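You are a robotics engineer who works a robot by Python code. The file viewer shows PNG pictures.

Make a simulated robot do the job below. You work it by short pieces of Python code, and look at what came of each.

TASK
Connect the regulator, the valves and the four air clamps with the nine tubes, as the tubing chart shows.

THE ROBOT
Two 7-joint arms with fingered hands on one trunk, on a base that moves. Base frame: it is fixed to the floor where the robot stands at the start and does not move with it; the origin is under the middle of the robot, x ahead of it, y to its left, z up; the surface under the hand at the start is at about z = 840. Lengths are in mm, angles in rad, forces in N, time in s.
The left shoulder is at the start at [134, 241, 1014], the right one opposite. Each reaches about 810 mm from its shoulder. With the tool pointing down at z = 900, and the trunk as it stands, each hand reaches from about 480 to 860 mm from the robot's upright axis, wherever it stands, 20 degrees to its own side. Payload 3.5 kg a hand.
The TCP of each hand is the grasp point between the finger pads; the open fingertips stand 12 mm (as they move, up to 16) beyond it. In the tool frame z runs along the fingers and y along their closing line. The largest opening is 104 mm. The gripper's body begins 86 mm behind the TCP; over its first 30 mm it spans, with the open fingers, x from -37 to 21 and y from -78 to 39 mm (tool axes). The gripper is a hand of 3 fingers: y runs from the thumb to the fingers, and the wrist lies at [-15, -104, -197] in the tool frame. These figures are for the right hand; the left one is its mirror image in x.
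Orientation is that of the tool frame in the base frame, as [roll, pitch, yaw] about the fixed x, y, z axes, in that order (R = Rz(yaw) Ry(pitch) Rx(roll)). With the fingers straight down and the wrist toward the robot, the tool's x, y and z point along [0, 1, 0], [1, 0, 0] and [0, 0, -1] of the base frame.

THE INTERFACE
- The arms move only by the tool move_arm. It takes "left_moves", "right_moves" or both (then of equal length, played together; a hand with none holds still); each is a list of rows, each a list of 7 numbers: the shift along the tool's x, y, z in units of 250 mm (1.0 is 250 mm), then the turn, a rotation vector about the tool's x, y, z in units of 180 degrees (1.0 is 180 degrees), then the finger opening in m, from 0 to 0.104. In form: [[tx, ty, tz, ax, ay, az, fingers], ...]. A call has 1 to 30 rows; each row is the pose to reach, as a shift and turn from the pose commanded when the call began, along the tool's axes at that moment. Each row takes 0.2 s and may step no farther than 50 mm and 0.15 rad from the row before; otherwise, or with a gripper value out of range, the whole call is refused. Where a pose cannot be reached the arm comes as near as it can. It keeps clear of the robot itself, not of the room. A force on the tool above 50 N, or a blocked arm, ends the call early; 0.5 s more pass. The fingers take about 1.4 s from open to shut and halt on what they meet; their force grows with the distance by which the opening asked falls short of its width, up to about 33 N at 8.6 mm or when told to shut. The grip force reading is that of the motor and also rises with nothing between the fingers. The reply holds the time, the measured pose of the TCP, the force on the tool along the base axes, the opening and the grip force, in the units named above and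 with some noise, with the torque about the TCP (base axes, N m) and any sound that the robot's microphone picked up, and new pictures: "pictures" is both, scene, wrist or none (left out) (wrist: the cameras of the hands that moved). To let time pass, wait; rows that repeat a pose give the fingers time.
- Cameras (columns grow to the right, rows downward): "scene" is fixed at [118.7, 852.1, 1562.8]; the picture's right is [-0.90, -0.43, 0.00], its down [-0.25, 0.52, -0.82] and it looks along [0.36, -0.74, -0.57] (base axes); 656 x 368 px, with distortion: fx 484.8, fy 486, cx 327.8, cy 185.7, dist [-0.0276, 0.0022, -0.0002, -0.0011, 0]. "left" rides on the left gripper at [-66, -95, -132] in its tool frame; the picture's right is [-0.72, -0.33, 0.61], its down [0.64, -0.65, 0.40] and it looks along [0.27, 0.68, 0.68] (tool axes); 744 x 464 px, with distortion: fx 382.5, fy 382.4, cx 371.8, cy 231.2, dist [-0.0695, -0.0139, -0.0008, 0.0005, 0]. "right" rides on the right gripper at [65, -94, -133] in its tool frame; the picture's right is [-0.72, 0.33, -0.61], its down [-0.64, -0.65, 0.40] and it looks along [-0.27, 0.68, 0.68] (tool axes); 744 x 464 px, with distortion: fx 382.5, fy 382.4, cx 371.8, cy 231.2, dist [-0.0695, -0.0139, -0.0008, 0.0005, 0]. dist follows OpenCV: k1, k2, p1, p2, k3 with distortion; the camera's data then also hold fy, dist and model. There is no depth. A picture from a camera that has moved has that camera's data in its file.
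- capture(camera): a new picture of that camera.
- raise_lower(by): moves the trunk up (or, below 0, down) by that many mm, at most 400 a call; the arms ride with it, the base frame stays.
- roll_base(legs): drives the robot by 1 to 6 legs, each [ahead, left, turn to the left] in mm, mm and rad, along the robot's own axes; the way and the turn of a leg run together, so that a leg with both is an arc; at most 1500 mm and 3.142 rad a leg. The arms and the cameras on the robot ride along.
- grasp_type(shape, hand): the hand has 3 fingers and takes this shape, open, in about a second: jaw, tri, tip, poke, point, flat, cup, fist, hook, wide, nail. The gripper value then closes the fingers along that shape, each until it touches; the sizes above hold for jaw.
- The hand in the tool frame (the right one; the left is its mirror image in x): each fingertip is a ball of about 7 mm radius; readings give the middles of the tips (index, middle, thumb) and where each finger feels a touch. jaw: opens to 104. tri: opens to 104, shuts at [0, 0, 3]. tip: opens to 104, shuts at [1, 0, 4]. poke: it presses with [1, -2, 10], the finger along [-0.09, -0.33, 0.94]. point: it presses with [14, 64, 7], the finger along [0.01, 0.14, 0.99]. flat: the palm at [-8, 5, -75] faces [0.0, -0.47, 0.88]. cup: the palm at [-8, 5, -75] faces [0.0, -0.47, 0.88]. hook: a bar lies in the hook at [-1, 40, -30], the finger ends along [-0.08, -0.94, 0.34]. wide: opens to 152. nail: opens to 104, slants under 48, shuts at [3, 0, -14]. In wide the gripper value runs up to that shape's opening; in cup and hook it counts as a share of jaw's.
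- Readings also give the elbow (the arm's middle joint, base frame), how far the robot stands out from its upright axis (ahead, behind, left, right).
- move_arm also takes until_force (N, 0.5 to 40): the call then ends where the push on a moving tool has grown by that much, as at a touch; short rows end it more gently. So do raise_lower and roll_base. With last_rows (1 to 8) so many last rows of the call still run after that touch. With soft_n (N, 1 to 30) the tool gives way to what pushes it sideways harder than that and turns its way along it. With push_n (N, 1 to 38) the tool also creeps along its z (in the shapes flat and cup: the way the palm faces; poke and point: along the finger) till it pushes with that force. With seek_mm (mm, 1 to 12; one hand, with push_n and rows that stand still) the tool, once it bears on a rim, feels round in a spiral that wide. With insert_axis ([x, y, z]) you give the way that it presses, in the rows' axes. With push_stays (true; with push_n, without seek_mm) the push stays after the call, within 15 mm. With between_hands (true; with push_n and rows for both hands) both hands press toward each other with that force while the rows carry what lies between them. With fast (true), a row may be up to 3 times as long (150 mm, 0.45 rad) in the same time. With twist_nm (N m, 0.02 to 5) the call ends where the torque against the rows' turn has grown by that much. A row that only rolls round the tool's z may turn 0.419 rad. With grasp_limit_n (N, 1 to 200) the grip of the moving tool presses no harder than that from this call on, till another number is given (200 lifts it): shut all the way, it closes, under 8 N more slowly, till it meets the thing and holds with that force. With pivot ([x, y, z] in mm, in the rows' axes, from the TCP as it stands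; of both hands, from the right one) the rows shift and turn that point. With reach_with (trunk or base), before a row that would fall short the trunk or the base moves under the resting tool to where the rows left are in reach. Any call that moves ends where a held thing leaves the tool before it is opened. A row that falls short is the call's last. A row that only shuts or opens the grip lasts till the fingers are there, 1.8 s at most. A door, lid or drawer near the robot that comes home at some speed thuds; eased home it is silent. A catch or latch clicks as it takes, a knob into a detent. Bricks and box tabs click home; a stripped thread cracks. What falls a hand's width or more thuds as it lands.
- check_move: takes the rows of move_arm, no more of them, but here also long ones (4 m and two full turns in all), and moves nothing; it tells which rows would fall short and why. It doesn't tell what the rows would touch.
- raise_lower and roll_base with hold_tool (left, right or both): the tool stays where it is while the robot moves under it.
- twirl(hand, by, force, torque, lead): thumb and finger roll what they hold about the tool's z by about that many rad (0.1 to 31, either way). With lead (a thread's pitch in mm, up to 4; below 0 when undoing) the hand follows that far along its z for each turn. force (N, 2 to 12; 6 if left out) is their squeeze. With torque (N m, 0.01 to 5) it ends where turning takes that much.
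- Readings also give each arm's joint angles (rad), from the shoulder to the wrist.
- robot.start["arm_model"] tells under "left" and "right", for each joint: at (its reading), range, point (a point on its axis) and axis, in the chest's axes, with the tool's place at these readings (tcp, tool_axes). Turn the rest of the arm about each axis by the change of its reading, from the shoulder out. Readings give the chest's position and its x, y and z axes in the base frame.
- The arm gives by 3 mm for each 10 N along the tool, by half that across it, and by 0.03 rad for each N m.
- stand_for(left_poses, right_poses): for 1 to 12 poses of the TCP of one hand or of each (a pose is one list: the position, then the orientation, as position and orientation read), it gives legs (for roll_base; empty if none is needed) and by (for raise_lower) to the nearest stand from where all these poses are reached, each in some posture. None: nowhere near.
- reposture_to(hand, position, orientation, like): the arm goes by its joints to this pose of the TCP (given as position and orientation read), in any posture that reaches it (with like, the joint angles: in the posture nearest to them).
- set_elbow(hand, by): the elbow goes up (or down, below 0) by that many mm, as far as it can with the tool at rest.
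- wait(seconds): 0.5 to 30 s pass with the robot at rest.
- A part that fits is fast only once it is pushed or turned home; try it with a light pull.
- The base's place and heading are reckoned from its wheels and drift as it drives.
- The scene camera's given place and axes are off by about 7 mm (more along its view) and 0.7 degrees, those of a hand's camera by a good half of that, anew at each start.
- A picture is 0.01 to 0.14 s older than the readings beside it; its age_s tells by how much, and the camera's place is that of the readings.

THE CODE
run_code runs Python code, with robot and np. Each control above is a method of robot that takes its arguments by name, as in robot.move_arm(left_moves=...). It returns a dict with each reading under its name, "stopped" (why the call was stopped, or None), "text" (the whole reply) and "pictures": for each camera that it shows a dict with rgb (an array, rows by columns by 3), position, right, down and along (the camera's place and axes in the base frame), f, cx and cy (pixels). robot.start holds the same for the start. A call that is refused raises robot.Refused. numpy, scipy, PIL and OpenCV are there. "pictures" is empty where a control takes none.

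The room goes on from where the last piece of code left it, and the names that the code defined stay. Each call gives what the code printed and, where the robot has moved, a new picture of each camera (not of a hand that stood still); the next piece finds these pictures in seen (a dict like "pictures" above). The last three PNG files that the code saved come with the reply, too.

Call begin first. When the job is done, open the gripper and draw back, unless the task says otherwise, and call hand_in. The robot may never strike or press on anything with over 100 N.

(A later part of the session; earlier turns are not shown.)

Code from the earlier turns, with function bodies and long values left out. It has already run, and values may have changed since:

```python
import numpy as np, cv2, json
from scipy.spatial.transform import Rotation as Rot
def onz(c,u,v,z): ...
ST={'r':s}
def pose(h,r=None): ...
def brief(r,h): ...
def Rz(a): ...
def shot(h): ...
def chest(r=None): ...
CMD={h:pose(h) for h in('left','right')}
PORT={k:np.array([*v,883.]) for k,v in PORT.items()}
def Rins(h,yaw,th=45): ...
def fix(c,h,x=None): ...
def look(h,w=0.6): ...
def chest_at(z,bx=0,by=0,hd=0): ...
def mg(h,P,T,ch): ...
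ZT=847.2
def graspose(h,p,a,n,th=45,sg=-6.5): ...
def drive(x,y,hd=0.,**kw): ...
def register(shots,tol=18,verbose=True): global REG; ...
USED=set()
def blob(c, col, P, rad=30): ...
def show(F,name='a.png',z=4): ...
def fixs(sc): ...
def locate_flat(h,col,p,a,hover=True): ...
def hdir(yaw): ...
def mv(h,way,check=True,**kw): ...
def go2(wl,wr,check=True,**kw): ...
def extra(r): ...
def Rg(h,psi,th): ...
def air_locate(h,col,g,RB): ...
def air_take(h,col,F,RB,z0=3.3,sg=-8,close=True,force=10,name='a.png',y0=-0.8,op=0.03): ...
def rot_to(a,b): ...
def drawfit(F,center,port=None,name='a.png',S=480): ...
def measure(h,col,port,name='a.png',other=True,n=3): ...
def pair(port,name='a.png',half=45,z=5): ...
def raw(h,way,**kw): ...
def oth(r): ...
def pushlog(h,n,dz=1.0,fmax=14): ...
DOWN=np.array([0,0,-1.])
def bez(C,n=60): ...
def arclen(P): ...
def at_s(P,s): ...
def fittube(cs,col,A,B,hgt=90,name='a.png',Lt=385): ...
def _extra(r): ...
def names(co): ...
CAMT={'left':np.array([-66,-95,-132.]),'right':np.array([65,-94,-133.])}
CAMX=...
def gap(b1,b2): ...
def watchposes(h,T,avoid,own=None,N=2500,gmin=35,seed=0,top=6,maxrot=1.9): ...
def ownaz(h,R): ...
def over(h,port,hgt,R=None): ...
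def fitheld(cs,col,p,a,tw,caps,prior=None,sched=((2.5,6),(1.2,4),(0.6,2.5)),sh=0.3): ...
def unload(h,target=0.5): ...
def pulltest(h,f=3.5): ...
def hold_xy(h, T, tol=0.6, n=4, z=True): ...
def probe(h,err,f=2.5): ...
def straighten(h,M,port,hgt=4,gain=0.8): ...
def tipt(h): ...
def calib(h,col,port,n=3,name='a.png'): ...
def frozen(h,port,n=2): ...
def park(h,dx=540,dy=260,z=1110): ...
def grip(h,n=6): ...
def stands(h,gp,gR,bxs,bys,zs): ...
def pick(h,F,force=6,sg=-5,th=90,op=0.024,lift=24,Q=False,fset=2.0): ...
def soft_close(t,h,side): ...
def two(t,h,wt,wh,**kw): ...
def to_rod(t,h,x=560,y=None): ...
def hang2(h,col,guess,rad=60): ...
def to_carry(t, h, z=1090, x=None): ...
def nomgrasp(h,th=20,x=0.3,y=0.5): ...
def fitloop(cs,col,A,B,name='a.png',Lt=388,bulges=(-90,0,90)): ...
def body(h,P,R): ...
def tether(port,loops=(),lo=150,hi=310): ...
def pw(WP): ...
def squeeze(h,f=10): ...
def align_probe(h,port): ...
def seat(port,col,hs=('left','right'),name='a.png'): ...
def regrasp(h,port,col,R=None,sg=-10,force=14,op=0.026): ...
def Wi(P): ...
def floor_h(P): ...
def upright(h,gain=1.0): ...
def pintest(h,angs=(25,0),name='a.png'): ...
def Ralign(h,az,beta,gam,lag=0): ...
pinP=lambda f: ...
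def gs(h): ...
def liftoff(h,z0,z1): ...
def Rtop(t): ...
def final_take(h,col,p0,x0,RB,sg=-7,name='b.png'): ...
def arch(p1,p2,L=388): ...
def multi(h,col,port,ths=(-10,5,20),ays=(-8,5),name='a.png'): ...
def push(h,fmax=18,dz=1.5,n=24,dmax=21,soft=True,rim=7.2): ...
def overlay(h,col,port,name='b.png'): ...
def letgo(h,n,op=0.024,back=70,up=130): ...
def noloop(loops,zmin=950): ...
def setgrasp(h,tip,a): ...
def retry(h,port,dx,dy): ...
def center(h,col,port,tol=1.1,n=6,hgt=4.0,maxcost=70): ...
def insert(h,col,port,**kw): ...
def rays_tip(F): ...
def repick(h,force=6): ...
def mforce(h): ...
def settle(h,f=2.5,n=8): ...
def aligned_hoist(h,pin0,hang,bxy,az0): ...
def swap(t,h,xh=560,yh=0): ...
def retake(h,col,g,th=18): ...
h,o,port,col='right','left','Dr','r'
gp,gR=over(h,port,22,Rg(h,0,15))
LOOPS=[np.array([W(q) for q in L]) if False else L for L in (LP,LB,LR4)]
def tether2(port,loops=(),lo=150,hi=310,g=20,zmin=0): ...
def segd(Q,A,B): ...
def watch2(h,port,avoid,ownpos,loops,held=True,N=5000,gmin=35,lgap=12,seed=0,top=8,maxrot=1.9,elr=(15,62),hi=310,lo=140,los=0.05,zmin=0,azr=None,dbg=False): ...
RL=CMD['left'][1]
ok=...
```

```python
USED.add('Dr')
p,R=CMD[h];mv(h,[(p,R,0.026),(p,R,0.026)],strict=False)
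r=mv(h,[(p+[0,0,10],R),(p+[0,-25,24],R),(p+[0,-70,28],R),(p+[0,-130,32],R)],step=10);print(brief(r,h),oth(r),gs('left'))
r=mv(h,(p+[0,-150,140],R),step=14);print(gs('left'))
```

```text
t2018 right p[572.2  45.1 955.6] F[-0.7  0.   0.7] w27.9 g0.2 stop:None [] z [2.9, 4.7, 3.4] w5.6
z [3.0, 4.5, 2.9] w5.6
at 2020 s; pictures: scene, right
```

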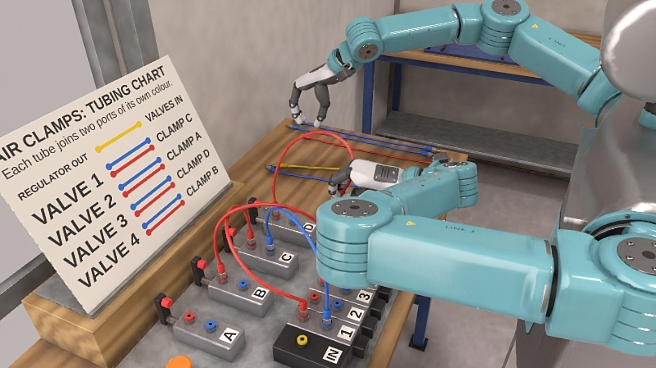

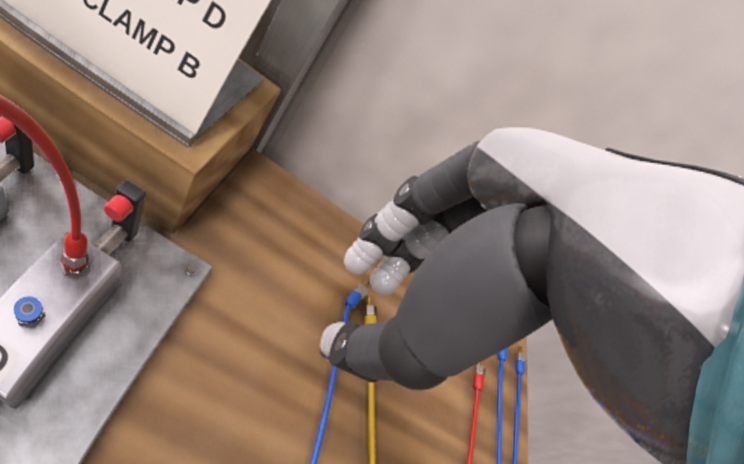

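```python
h,o,port,col='left','right','r3','r'
def capgap(h,P,R,loops):
    m=1 if h=='right' else -1
    caps=[([0,-8,2],[4.5*m,-19,-20],8.3),([4.5*m,-19,-20],[7*m,-30,-48],10),([9*m,-31,-62],[10*m,-32,-90],16),([6*m,8,4],[6*m,28,-36],7.5),([6*m,28,-36],[6*m,26,-88],8.5),([-11*m,8,4],[-11*m,28,-36],7.5),([-11*m,28,-36],[-11*m,26,-88],8.5),
          ([-8*m,10,-105],[-8*m,-50,-110],30),([-10*m,-50,-120],[-15*m,-104,-197],42),(CAMT[h],CAMT[h]*[0,1,1.2],18)]
    return [round(min(segd(L,P+R@np.array(a,float),P+R@np.array(b,float))[0].min()-r-3 for a,b,r in caps)) for L in loops]
nomgrasp(h,15)
for psi in(-45,-30,-15,0,15,30,45):
    gp,gR=over(h,port,-5,Rg(h,psi,15));print(psi,capgap(h,gp,gR,LOOPS),[mg(h,gp,gR,chest_at(1195,bx,by)) for bx,by in((-113,192),(-215,200),(-215,260),(-215,320),(-215,380))])
```

```text
-45 [55, -41, 8] ['0.74', '0.91', '0.78', '0.63', '0.44']
-30 [64, -33, 17] ['0.60', '0.99', '0.85', '0.69', '0.51']
-15 [70, -18, 25] ['0.49', '0.98', '0.88', '0.71', '0.53']
0 [65, -5, 29] ['0.42', '0.88', '0.85', '0.67', '0.48']
15 [60, -5, 32] ['0.39', '0.82', '0.76', '0.60', '0.41']
30 [55, -4, 31] ['0.37', '0.57', '0.53', '0.51', '0.30']
45 [52, 1, 26] ['0.23', '0.40', '0.38', '0.38', '0.17']
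at 2020 s; pictures: none, as the robot has not moved
```

```python
gp,gR=over(h,port,22,Rg(h,10,15))
go2((np.array([385,205,1050.]),gR),(np.array([540,-70,1100.]),Rg('right',0,30)),step=12,astep=0.06);print(gs('left'))
drive(-215,262,hold_tool='left');print(gs('left'),pose('left')[0],pose('right')[0])
cL=fix(look('left'),'left');cR=fix(shot('right'),'right');register([cL,cR],tol=18)
```

```text
z [3.2, 4.1, 2.4] w5.5
base [-207.2, 257.7, -0.002] None []
z [2.8, 4.3, 3.0] w5.5 [ 388.5  203.3 1051. ] [ 442.2   -1.4 1103.6]
REG [-15.66, 35.66, 0.22, 3.43] n 5 rms 1.22
at 2027 s; pictures: scene, right, left
```

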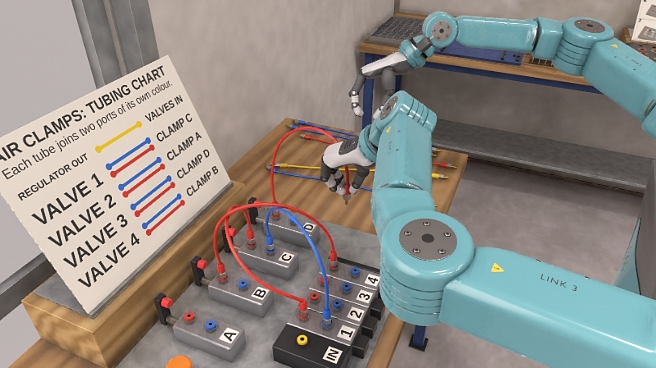

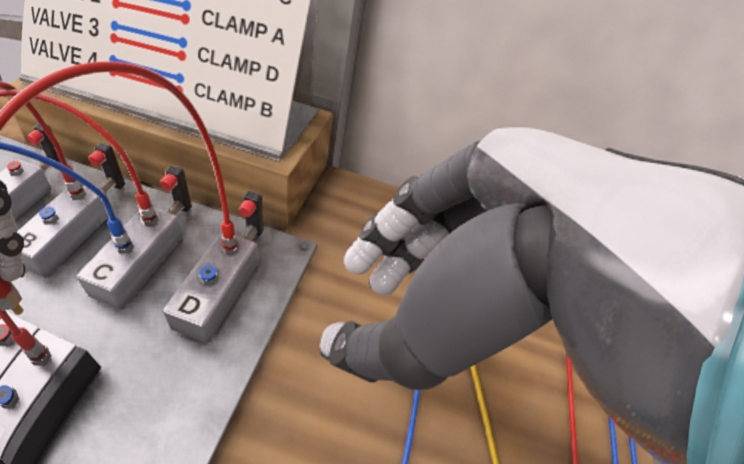

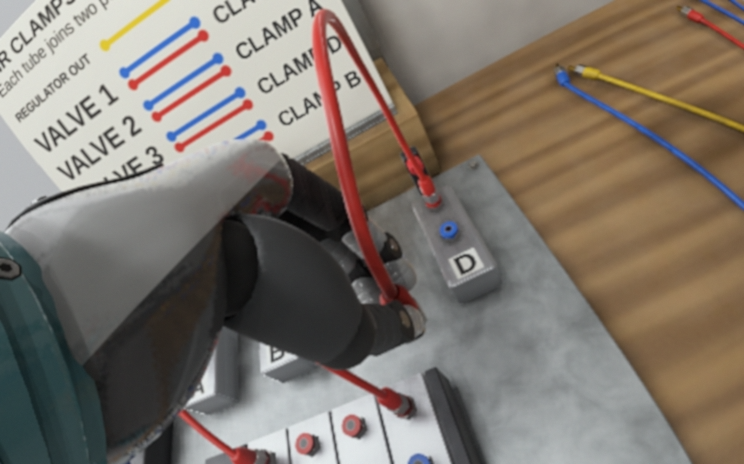

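```python
gp,gR=over(h,port,22,Rg(h,10,15))
LD=arch('Dr','r3')
def post(n): return np.array([PORT[n]+[dx,dy,z] for z in range(0,36,5) for dx,dy in((5,5),(-5,5),(5,-5),(-5,-5))])
WP=watch2(o,port,body(h,gp,gR),gp+gR@CAMT[h],LOOPS+[LD,post('r4')],held=False,N=6000,lgap=15,los=0.07,top=8,elr=(15,50),dbg=True)
```

```text
0 {'l': 5193, 'los': 5709, 'g': 11362}
at 2027 s; pictures: none, as the robot has not moved
```

```python
def far(L,port,r=70): return L[np.linalg.norm(L-PORT[port]-[0,0,20],axis=1)>r]
WP=watch2(o,port,body(h,gp,gR),gp+gR@CAMT[h],LOOPS+[far(LD,port),post('r4')],held=False,N=6000,lgap=15,los=0.07,top=8,elr=(15,50),dbg=True)
```

```text
1234 {'l': 5188, 'los': 1760, 'g': 11359, 'ik': 56}
[294.2 238.2 979.5] z [ 0.8 -0.2 -0.5] y [ 0.3 -0.5  0.8] [-0.7  0.3] el 18 az 162 d 230 mm 0.26 gap 42 lg 72 bl 53 los 0.17 sc 2.8
[452.8 197.5 985.9] z [ 0.8  0.1 -0.6] y [0.3 0.8 0.5] [-0.6 -0.5] el 18 az -121 d 200 mm 0.96 gap 50 lg 33 bl 49 los 0.12 sc 2.9
[435.8 213.  989.1] z [ 0.4  0.6 -0.7] y [0.2 0.6 0.7] [-0.6  0. ] el 18 az -112 d 230 mm 0.68 gap 52 lg 36 bl 52 los 0.07 sc 3.0
[285.2 280.4 983. ] z [ 0.9 -0.1 -0.4] y [ 0.3 -0.5  0.8] [-0.4  0.3] el 16 az 157 d 260 mm 0.25 gap 44 lg 81 bl 57 los 0.15 sc 3.0
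[286.7 287.6 986. ] z [ 0.9 -0.1 -0.4] y [ 0.3 -0.6  0.8] [-0.4  0.4] el 17 az 154 d 260 mm 0.18 gap 38 lg 81 bl 58 los 0.15 sc 3.0
[410.1 213.1 996.9] z [ 0.7  0.4 -0.6] y [0.1 0.8 0.6] [-0.5 -0.1] el 15 az -123 d 230 mm 0.95 gap 44 lg 24 bl 51 los 0.11 sc 3.1
[318.3 209.8 979.2] z [ 0.8 -0.  -0.6] y [ 0.5 -0.2  0.8] [-0.7  0.2] el 16 az -178 d 230 mm 0.56 gap 44 lg 60 bl 49 los 0.17 sc 3.2
[263.7 226.9 895.6] z [ 0.4  0.1 -0.9] y [ 0.9 -0.2  0.4] [-0.3 -0.3] el 15 az -179 d 260 mm 0.31 gap 89 lg 95 bl 50 los 0.15 sc 3.2
at 2027 s; pictures: none, as the robot has not moved
```

```python
mv(h,[([372,240,1075],gR),([366,300,1065],gR),([366,gp[1]+2,1010],gR),(gp+[-15,0,4],gR)],step=10);print(gs(h),ST['r'].get('left_contact_force'))
w=WP[1]
mv(o,[(w['P']+[-20,-110,50],w['R'],0.02),(w['P']+[0,-8,0],w['R'])],step=16,astep=0.09)
cL=fix(look('left'),'left');cR=fix(shot('right'),'right');register([cL,cR],tol=18)
F=multi(h,col,port,ths=(5,25),ays=(-8,5))
```

```text
z [3.0, 4.6, 2.7] w5.3 [1.2, 0.1, -0.6]
REG [-18.11, 36.5, -0.22, 3.01] n 7 rms 1.8
5 -8 cost 27 [10.5  2.2 36.7] [17.5  2.  54.5] [0.11, 0.57]
5 5 cost 27 [10.5  2.2 36.8] [17.6  2.1 54.5] [0.11, 0.57]
25 -8 cost 27 [10.6  2.2 36.7] [17.6  2.1 54.5] [0.11, 0.57]
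25 5 cost 27 [10.5  2.2 36.7] [17.6  2.1 54.5] [0.11, 0.57]
at 2039 s; pictures: scene, right, left, a.png
```

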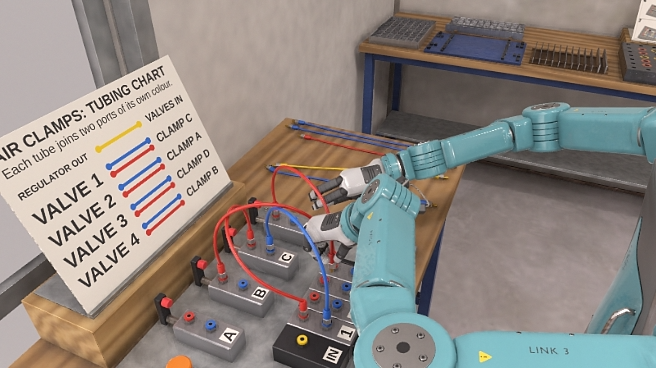

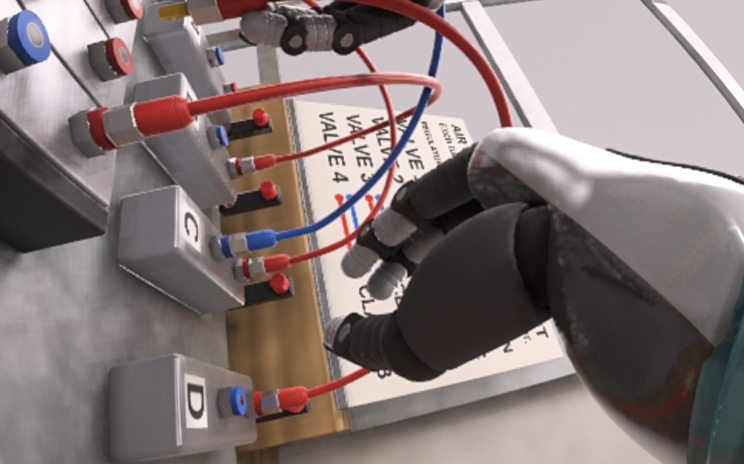

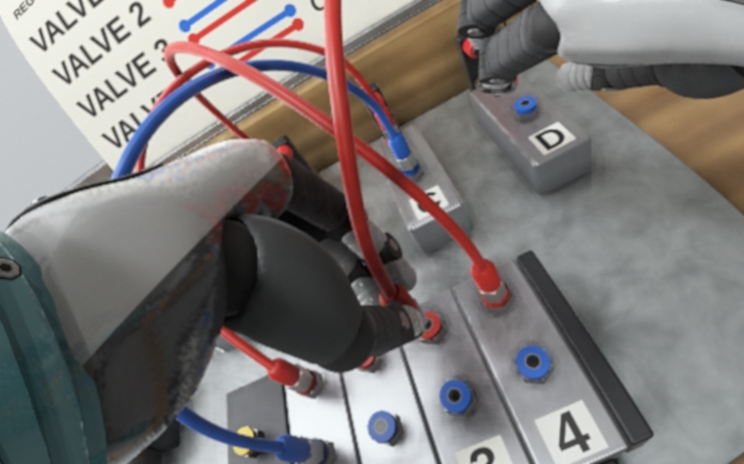

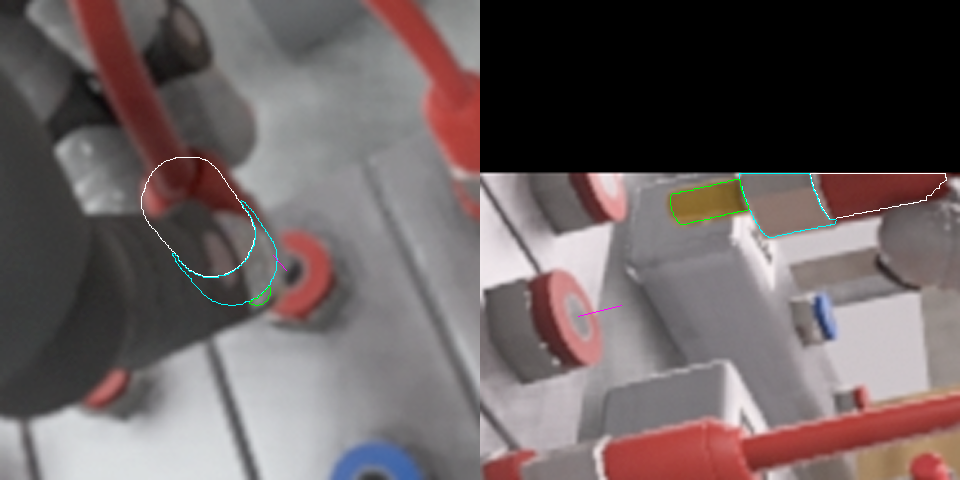

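```python
def reaim(o,T,uv,dele=0,daz=0,dd=0):
    P,R=CMD[o];C=P+R@CAMT[o];d=(T-C)/np.linalg.norm(T-C);ax=np.cross([0,0,1.],d);ax/=np.linalg.norm(ax)
    Q=Rz(daz)@Rot.from_rotvec(ax*np.radians(dele)).as_matrix();C=T+Q@(C-T)-Q@d*dd;R=Q@R;d=Q@d
    v=R@CAMX[o]@np.array([uv[0],uv[1],1]);v/=np.linalg.norm(v);R=rot_to(v,d)@R
    return C-R@CAMT[o],R
T=PORT[port]+[0,0,20]
for dele,dd,uv in((8,15,(-.55,-.33)),(6,20,(-.6,-.35)),(10,25,(-.6,-.35))):
    P,R=reaim(o,T,uv,dele,0,dd);b=body(o,P,R);print(P,gap(b,body(h,*CMD[h])),[round(gap(b,[(q,3) for q in L])) for L in LOOPS+[LD]])
```

```text
[ 442.5  205.2 1001.1] 48.60509160155205 [125, 78, 29, 30]
[ 440.9  195.6 1006. ] 58.7992843553597 [133, 86, 40, 40]
[ 441.6  196.9 1012.7] 58.177002932861114 [133, 84, 39, 34]
at 2039 s; pictures: none, as the robot has not moved
```

```python
mv(o,(P,R),step=12)
cL=fix(look('left'),'left');cR=fix(shot('right'),'right');register([cL,cR],tol=12)
F=calib(h,col,port,n=2)
```

```text
REG [-18.21, 36.47, -0.02, 3.04] n 9 rms 1.6
tip-port [-13.7   0.7  24.5] tilt [1.2 2.7] cost 32 off [0.6, 0.6] b [0.11, 0.52] [3, 4] tool [ 2.8  1.4 13. ] [16.9  1.6 54.7]
tip-port [-13.8   0.5  24.6] tilt [1.2 2.6] cost 30 off [0.5, 0.5] b [0.11, 0.52] [3, 4] tool [ 2.8  1.3 12.9] [16.7  1.5 54.8]
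frozen tip [10.1  2.  36.8] axis [16.8  1.5 54.8] spread [0.1 0.1 0.1 0.1 0.  0. ]
at 2043 s; pictures: scene, right, a.png
```

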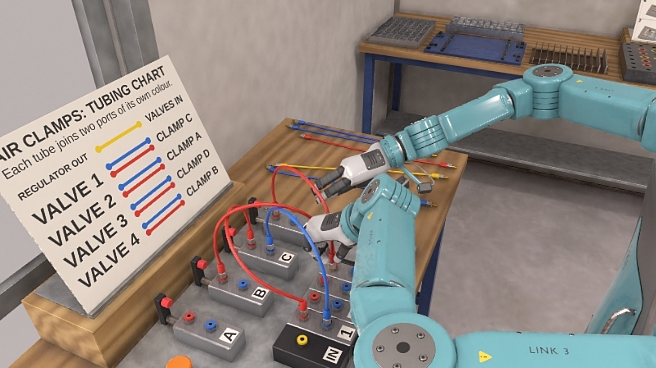

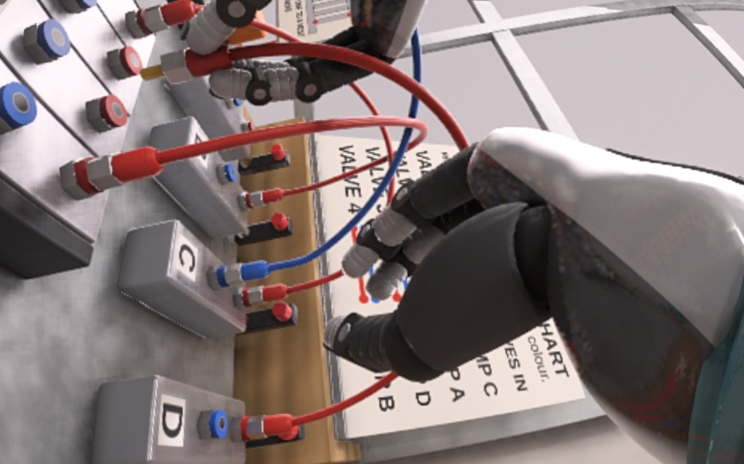

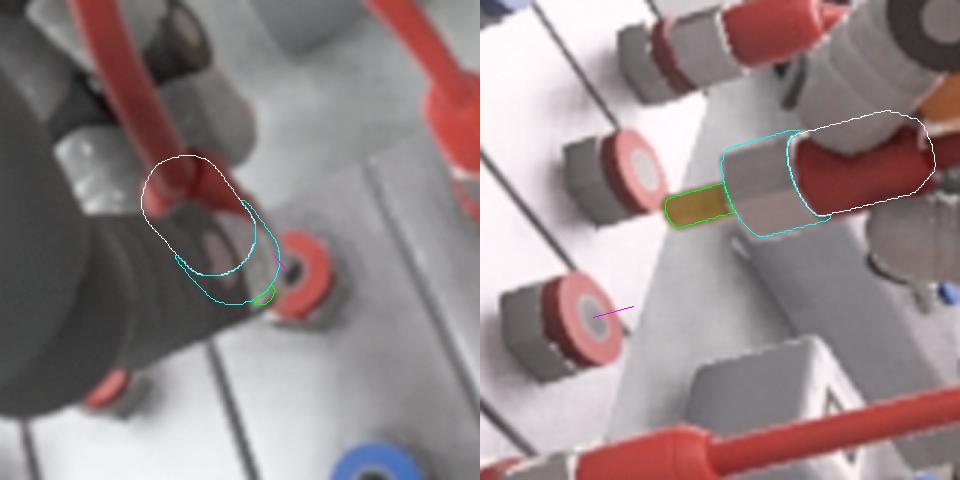

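```python
ok=insert(h,col,port);print(ok,gs('left'))
```

```text
tip-port [-13.7   0.9  24.6] tilt [1.7 3.6] cost 36 off [0.6, 0.5] b [0.07, 0.52] [3, 4] tool [ 2.7  1.2 12.9] [17.6  2.2 54.5]
tip-port [-1.8 -0.3  4.3] tilt [1.5 0.8] cost 41 off [0.7, 0.5] b [0.09, 0.51] [3, 4] tool [ 2.4  1.5 13. ] [16.8  3.2 54.7]
tip-port [-0.6 -0.1  3.9] tilt [2.4 0.3] cost 49 off [0.6, 0.4] b [0.09, 0.51] [3, 4] tool [ 0.9  2.  13.1] [16.3  4.  54.8]
depth 2.9 [0.8 0.6] [-0.6, 0.3, 0.7]
False z [3.2, 5.9, 2.5] w6.5
at 2054 s; pictures: scene, left, b.png, a.png
```

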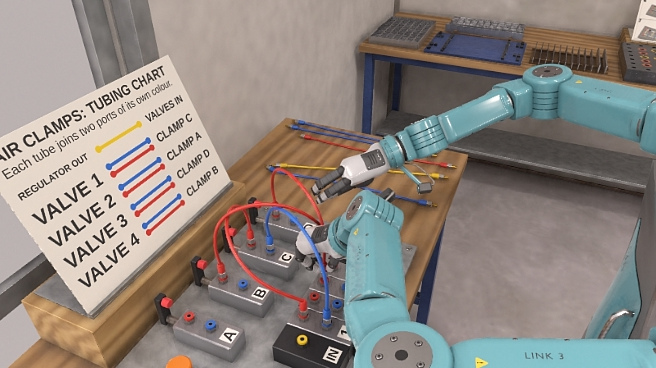

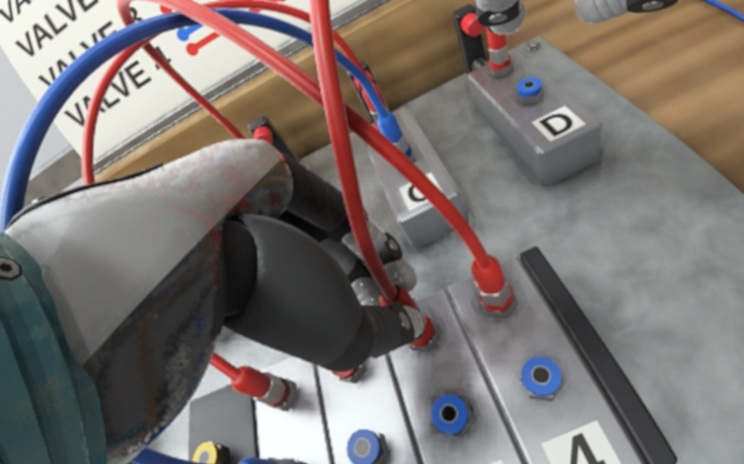

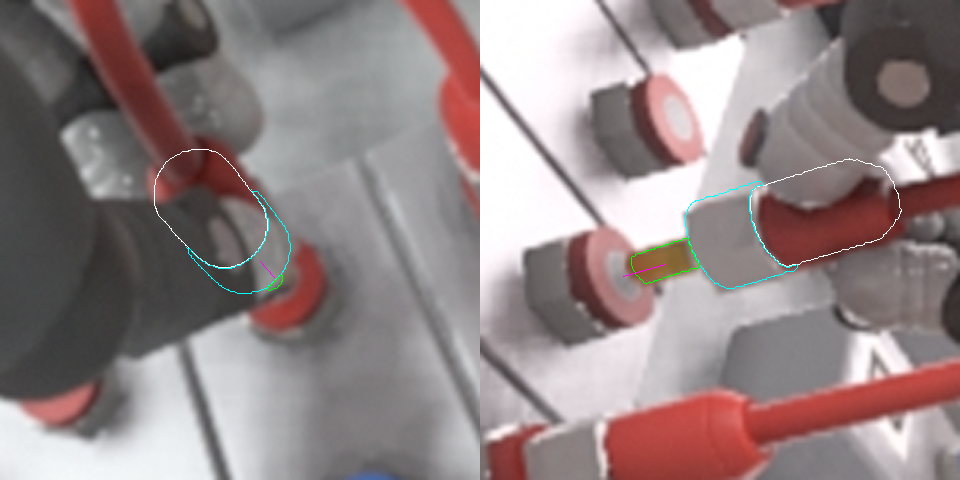

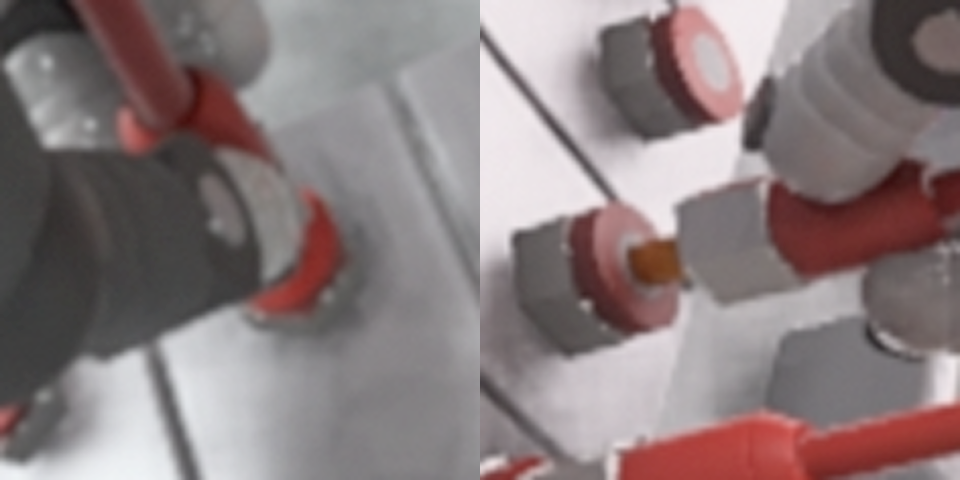

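```python
ok=push(h)
if ok: ok=pulltest(h)
pair(port,half=30);print(ok)
```

```text
d4.6 F1.5  | d4.9 F3.7  | d8.1 F3.3  | d7.3 F3.7  | d8.0 F4.8  | d10.0 F6.6  | d9.6 F7.3  | d9.8 F8.0  | d10.7 F9.2  | d10.9 F9.1  | d11.9 F10.8  | d15.3 F10.4 ['heard: snap'] | t2063 [[-6.6, 6.4, 3.0], [5.9, 6.4, 7.3], [-1.2, -5.5, 1.8]] g10.0 w8.3 T[-0.04, -0.01, 0.01]
pull [-0.34, 0.41, -3.99] rise 1.2 True
True
at 2069 s; pictures: scene, left, a.png
```

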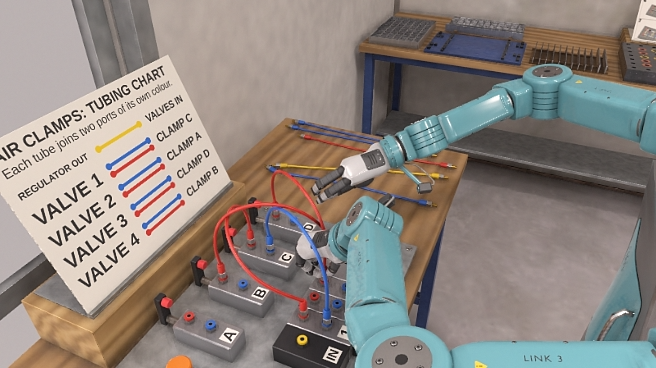

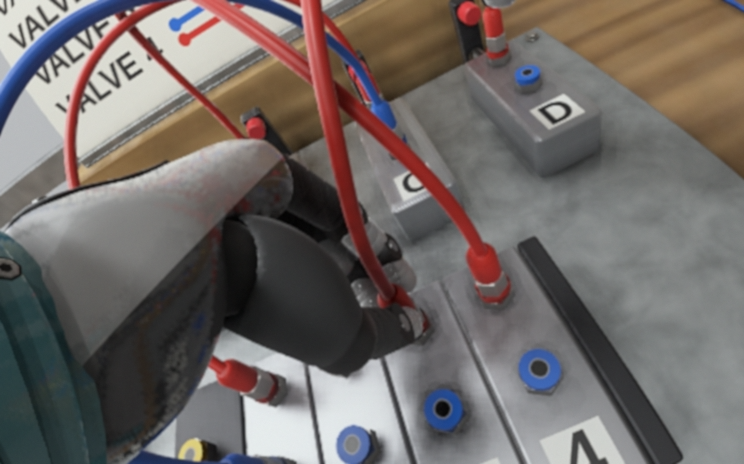

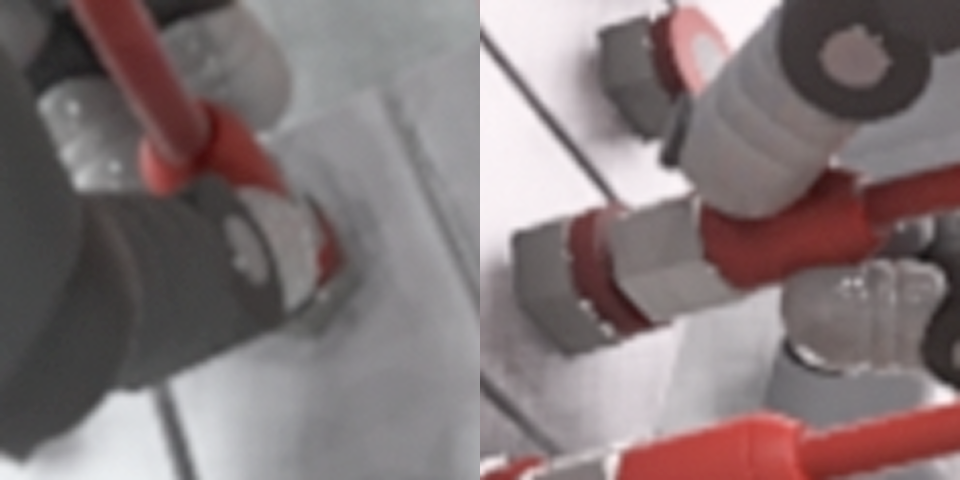

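```python
USED.add('r3')
p,R=CMD[o];mv(o,(p+[-30,-130,60],R),step=18)
p,R=CMD[h];mv(h,[(p,R,0.026),(p,R,0.026)],strict=False)
r=mv(h,[(p+[0,0,10],R),(p+[-3,22,28],R),(p+[-18,24,70],R),(p+[-50,15,200],R)],step=12);print(brief(r,h),oth(r))
```

```text
t2078 left p[ 333.7  318.7 1125.1] F[-0.8  0.4  0.3] w25.5 g0.0 stop:None []
at 2078 s; pictures: scene, right, left
```

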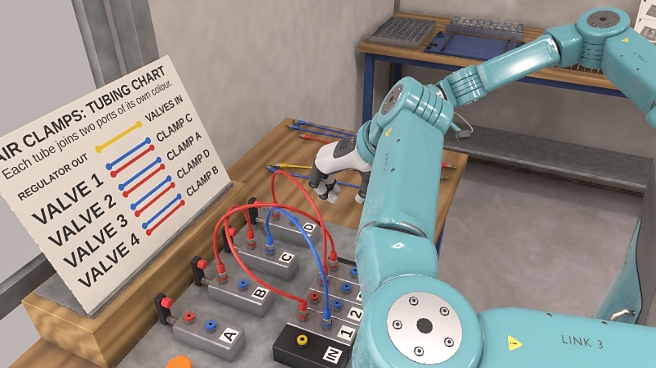

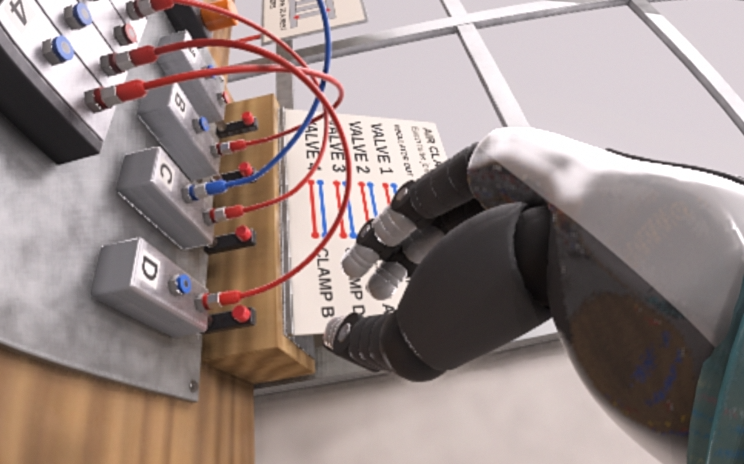

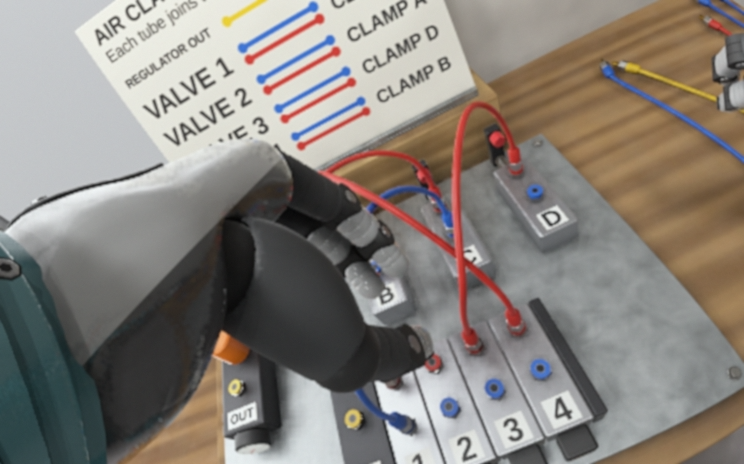

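```python
go2((np.array([340,480,1150.]),Rg('left',0,15)),(np.array([400,-20,1060.]),Rg('right',0,10)),step=25,astep=0.1)
drive(-175,185)
c=fix(look('right'),'right');sc=fixs(shot('scene'))
```

```text
base [-177.5, 190.6, 0.005] None []
at 2083 s; pictures: scene, right, left
```

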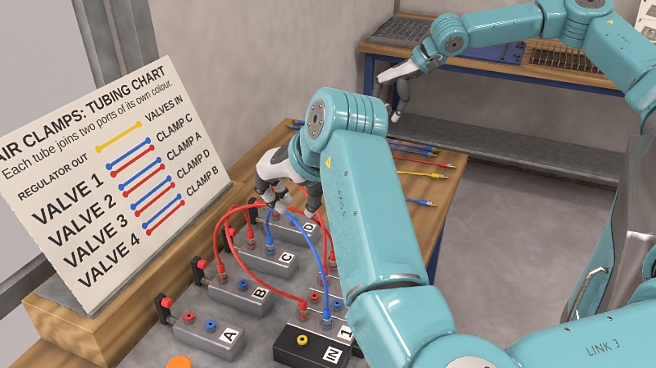

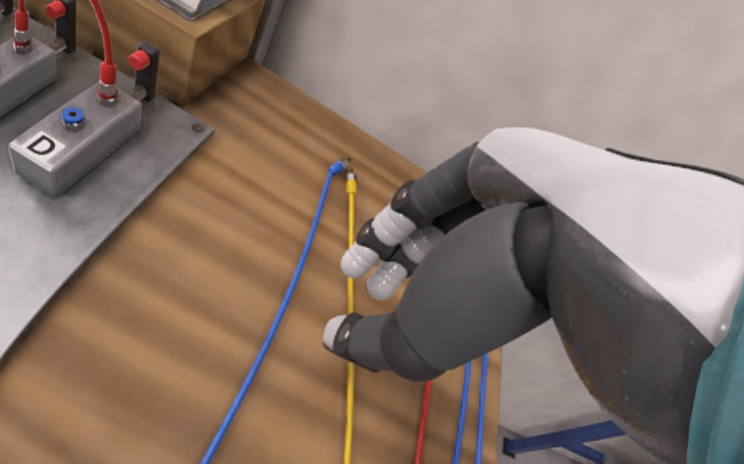

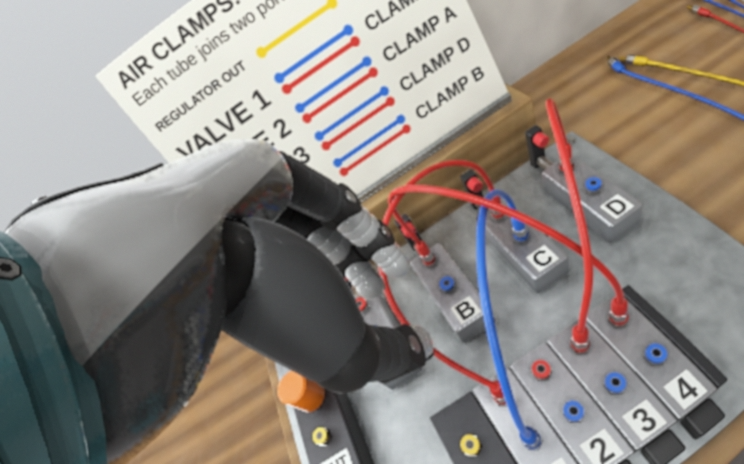

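```python
b=blob(sc,'b',np.array([310,-92,847.]),40);P0=onz(sc,b[0],b[1],ZT+1);print(P0,ZT)
F=locate_flat('right','b',P0+hdir(183)*9,hdir(183));show(F,'b.png')
gp,gR=graspose('right',F['p'],F['a'],DOWN,90,-5);print(gp,gR,mg('right',gp,gR,chest()))
```

```text
[318.3 -93.7 848.2] 847.2
p[310.2 -91.1 847.4] a[-57.1  -5.3   0.1] cost 5.8 off[0.0] dr[0.1] b[0.92]
[314.9 -91.2 851. ] [[ 1.   0.1 -0. ]
 [ 0.1 -1.  -0. ]
 [-0.   0.  -1. ]] 0.36
at 2087 s; pictures: scene, right, b.png
```

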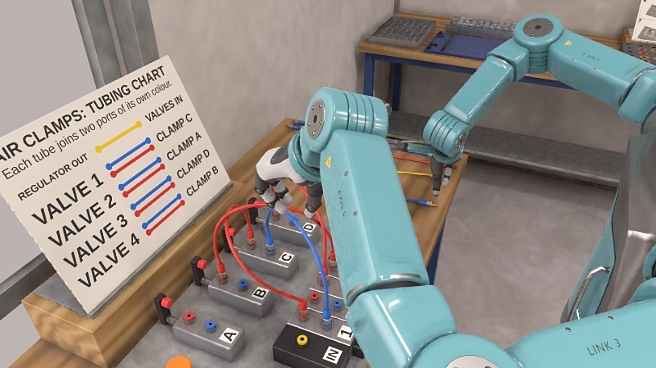

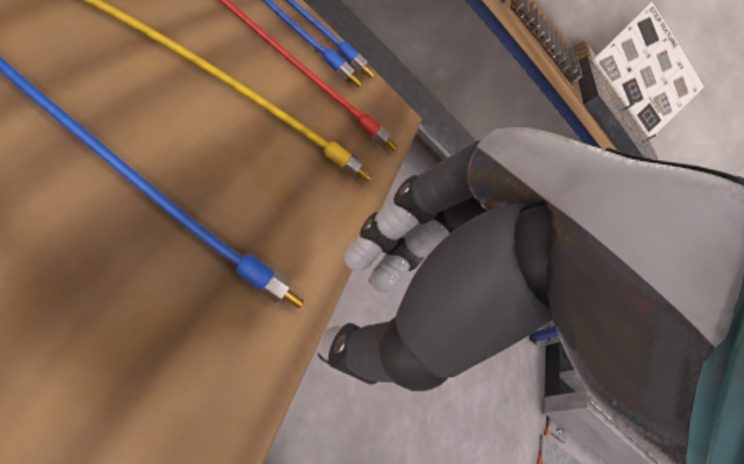

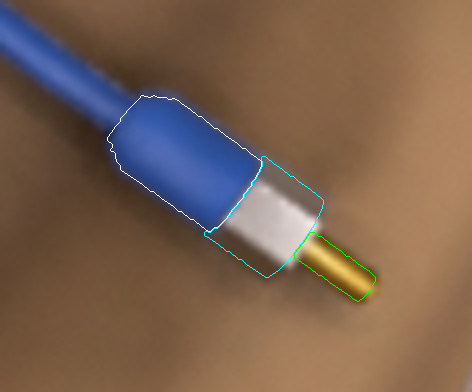

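```python
T=pick('right',F)
```

```text
t2092 right p[315.3 -91.5 852.9] F[0.7 0.4 0.2] w23.1 g0.1 sto [314.9 -91.2 850.8]
z 852.8 F 0.2 --- | z 852.8 F 0.2 --- | z 852.4 F 2.4 --o | z 853.3 F 3.1 o-- | z 852.3 F 5.2 o-o | 
t2098 right p[315.4 -87.8 852.9] F[-0.8  2.2  6.4] w4.8 g4.6 s
touch  [[9.1, 3.8, 5.0], [-8.6, 4.8, 5.8], [-1.2, -9.6, 5.0]] tips [[8.1, 9.4, 4.8], [-8.6, 9.4, 4.2], [0.7, -15.4, 3.2]] w 6.7 6.7
at 2102 s; pictures: scene, right
```

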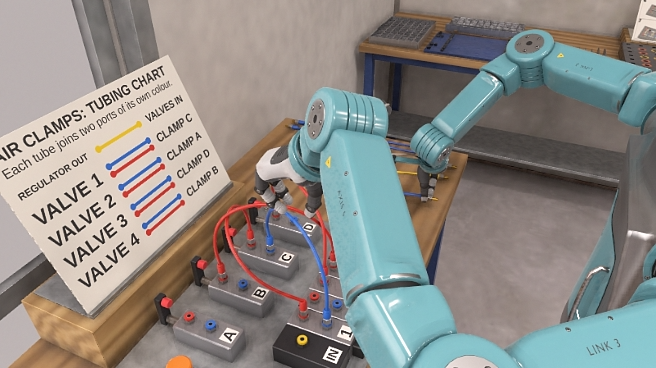

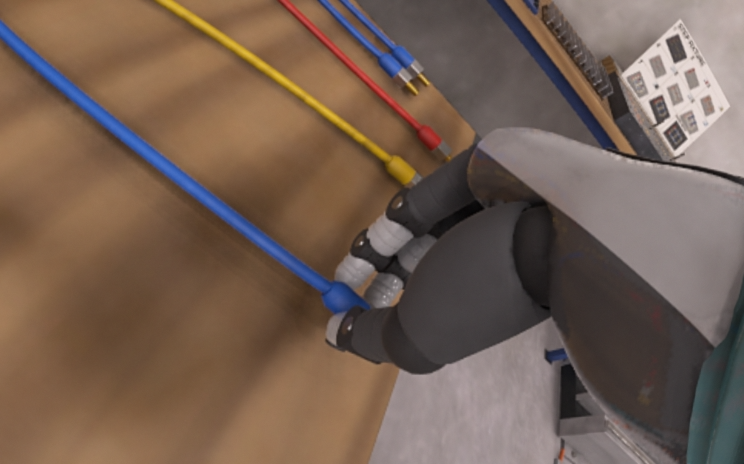

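```python
T=repick('right')
```

```text
z 852.7 F -0.1 --- | z 852.3 F 1.8 --o | z 852.9 F 3.8 o-- | z 852.9 F 4.1 o-o | 
t2112 right p[317.2 -89.4 854.1] F[-0.2 -0.2  5.3] w3.8 g6.3 s
touch  [[8.8, 5.2, 4.0], [-9.0, 5.8, 5.9], [0.4, -7.7, 4.2]] tips [[8.5, 9.2, 3.7], [-9.2, 10.6, 4.1], [-0.6, -13.6, 2.5]] w 8.1 8.1
at 2115 s; pictures: scene
```

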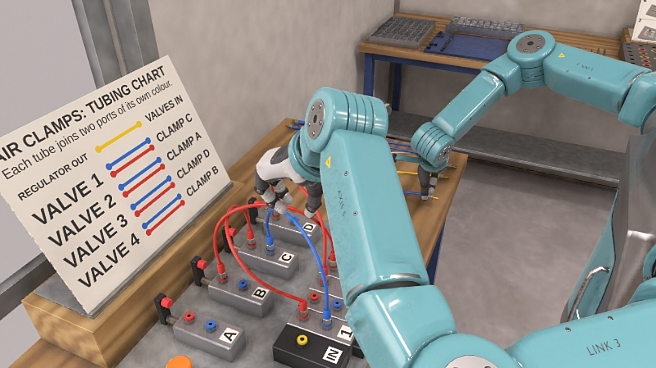

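```python
mv('left',([340,520,1170],CMD['left'][1]),step=25)
aligned_hoist('right',(748,-62),(560,-50),(-110,20),4)
mv('left',([470,160,1120],Rins('left',-85,45)),step=20,astep=0.1)
P,R=pose('right');top=P+R@[15,-1,4];c,g=hang2('left','b',top-[0,0,400],50);print(top,g,gs('right'))
```

```text
z [3.5, 5.6, 3.9] w8.0 | z [3.2, 6.7, 4.0] w7.9 | base [-111.5, 14.0, -0.003] None []
z [4.1, 6.1, 5.6] w5.0 | z [4.0, 5.9, 5.1] w5.0 | z [4.6, 5.7, 4.8] w5.0 | z [5.0, 6.0, 5.1] w5.0 | z [4.9, 5.0, 4.5] w5.7
[ 563.2  -62.2 1350.1] [563.4 -62.  944.9] z [5.6, 5.4, 5.0] w6.7
at 2155 s; pictures: scene, right, left
```

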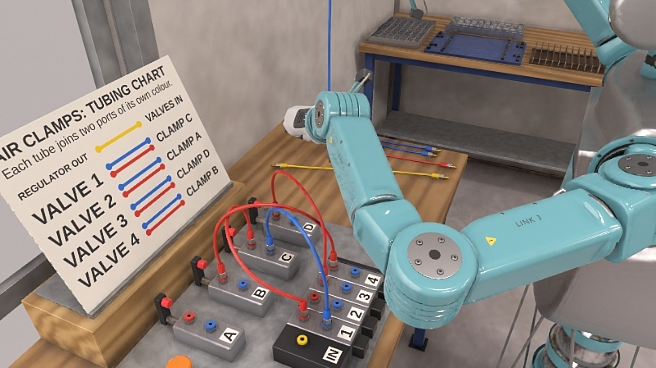

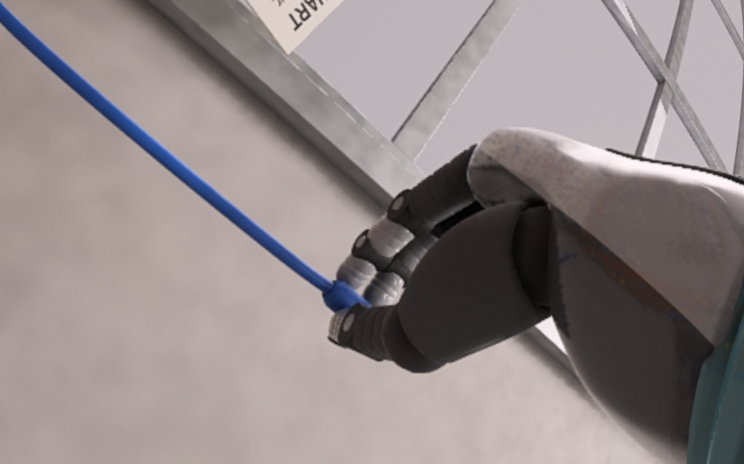

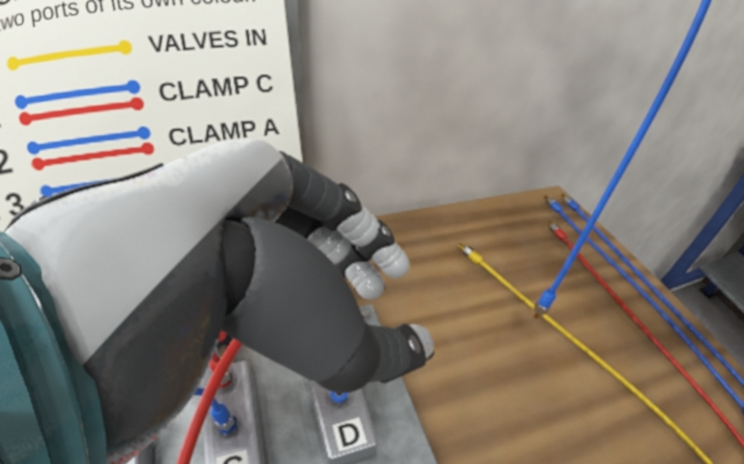

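```python
g=g-[0,0,9]
F=air_locate('left','b',g,-90);F2=air_take('left','b',F,Rg('left',0,20),close=False);print(gs('right'))
if F2['cost']<15: soft_close('left','right',-1)
```

```text
hang [0.5, 0.5] p[562.5 -59.8 937.2] a[ -0.3  -0.  -57.3] cost 4.4 off[0.3, 0.4] dr[-0.1 -0.1] b[0.6, 0.67]
3 views p[563.  -60.2 937. ] a[ -0.3   0.1 -57.3] cost 4.9 off[0.5, 0.3, 0.7] dr[-0.1 -0.1 -0.2] b[0.6, 0.66, 0.13]
near p[564.7 -63.  937.9] a[  0.3   0.4 -57.3] cost 0.4 off[0.0] dr[-0.4] b[0.04]
nudge [ 3.5 -2.7  1.2]
z [5.0, 6.2, 5.6] w5.5
t2173 [[-4.8, 3.1, 0.9], [5.8, 3.9, 5.4], [1.3, -9.2, 3.0]] g2.2 w7.0 T[-0.05, -0.01, 0.02] t2173 [[7.2, 5.9, 5.3], [-8.0, 4.5, 6.0], [-0.1, -8.0, 5.0]] g6.2 w5.5 T[0.03, 0.0, 0.05]
t2174 [[-4.6, 2.0, 1.4], [5.7, 3.9, 4.7], [0.8, -8.4, 2.9]] g2.2 w6.9 T[-0.05, 0.01, 0.02]
t2175 [[-5.0, 1.6, 0.7], [6.0, 3.6, 5.0], [1.7, -8.1, 3.0]] g4.1 w4.7 T[0.0, 0.03, 0.0]
t2176 [[-5.3, 2.1, 1.2], [5.5, 4.3, 5.5], [1.5, -7.8, 3.1]] g6.6 w3.9 T[0.0, -0.01, 0.0]
t2176 [[8.9, 4.4, 5.0], [-8.6, 5.4, 5.7], [-0.3, -7.4, 4.8]] g6.0 w7.1 T[-0.05, -0.03, -0.01]
at 2176 s; pictures: scene, right, left
```

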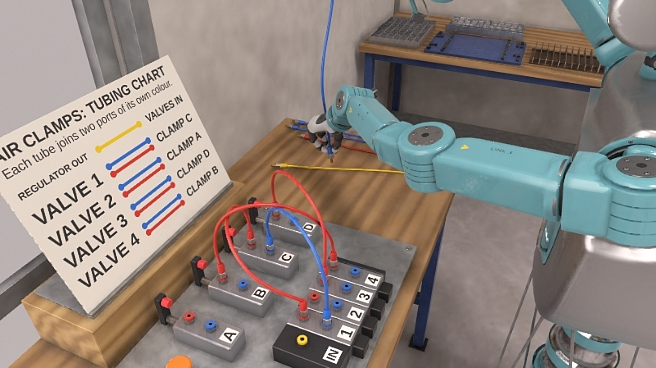

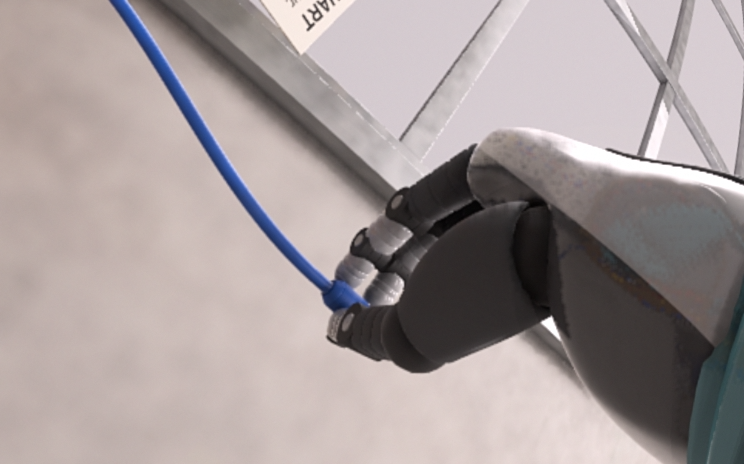

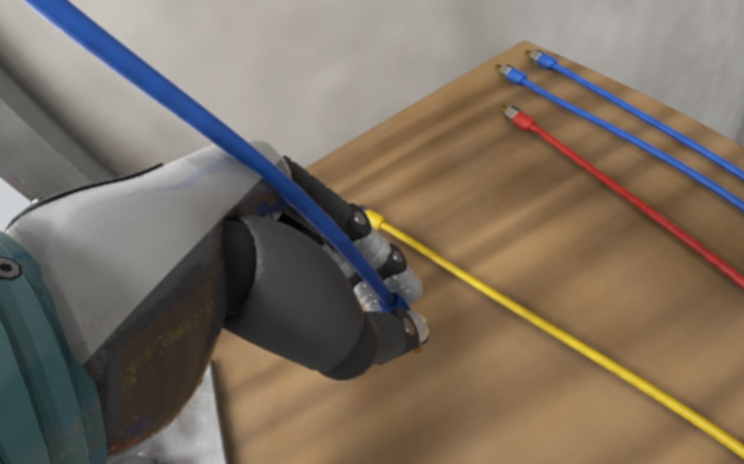

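```python
swap('left','right',560,-30)
print(gs('left'))
```

```text
z [1.7, 4.5, 3.6] w3.9 | z [4.8, 5.9, 5.0] w7.1
z [1.8, 4.9, 2.7] w3.9 | z [4.8, 6.3, 4.4] w6.2
z [1.2, 5.3, 2.2] w3.9 | z [4.8, 5.8, 5.4] w6.0
z [1.4, 5.1, 3.0] w3.9 | z [4.8, 6.2, 5.3] w6.0
z [0.7, 4.2, 2.8] w3.9 | z [5.3, 5.7, 4.9] w6.0
z [1.0, 5.3, 2.9] w3.8 | z [5.4, 4.9, 6.5] w5.3
z [1.0, 4.9, 3.0] w4.4
at 2198 s; pictures: scene, right, left
```

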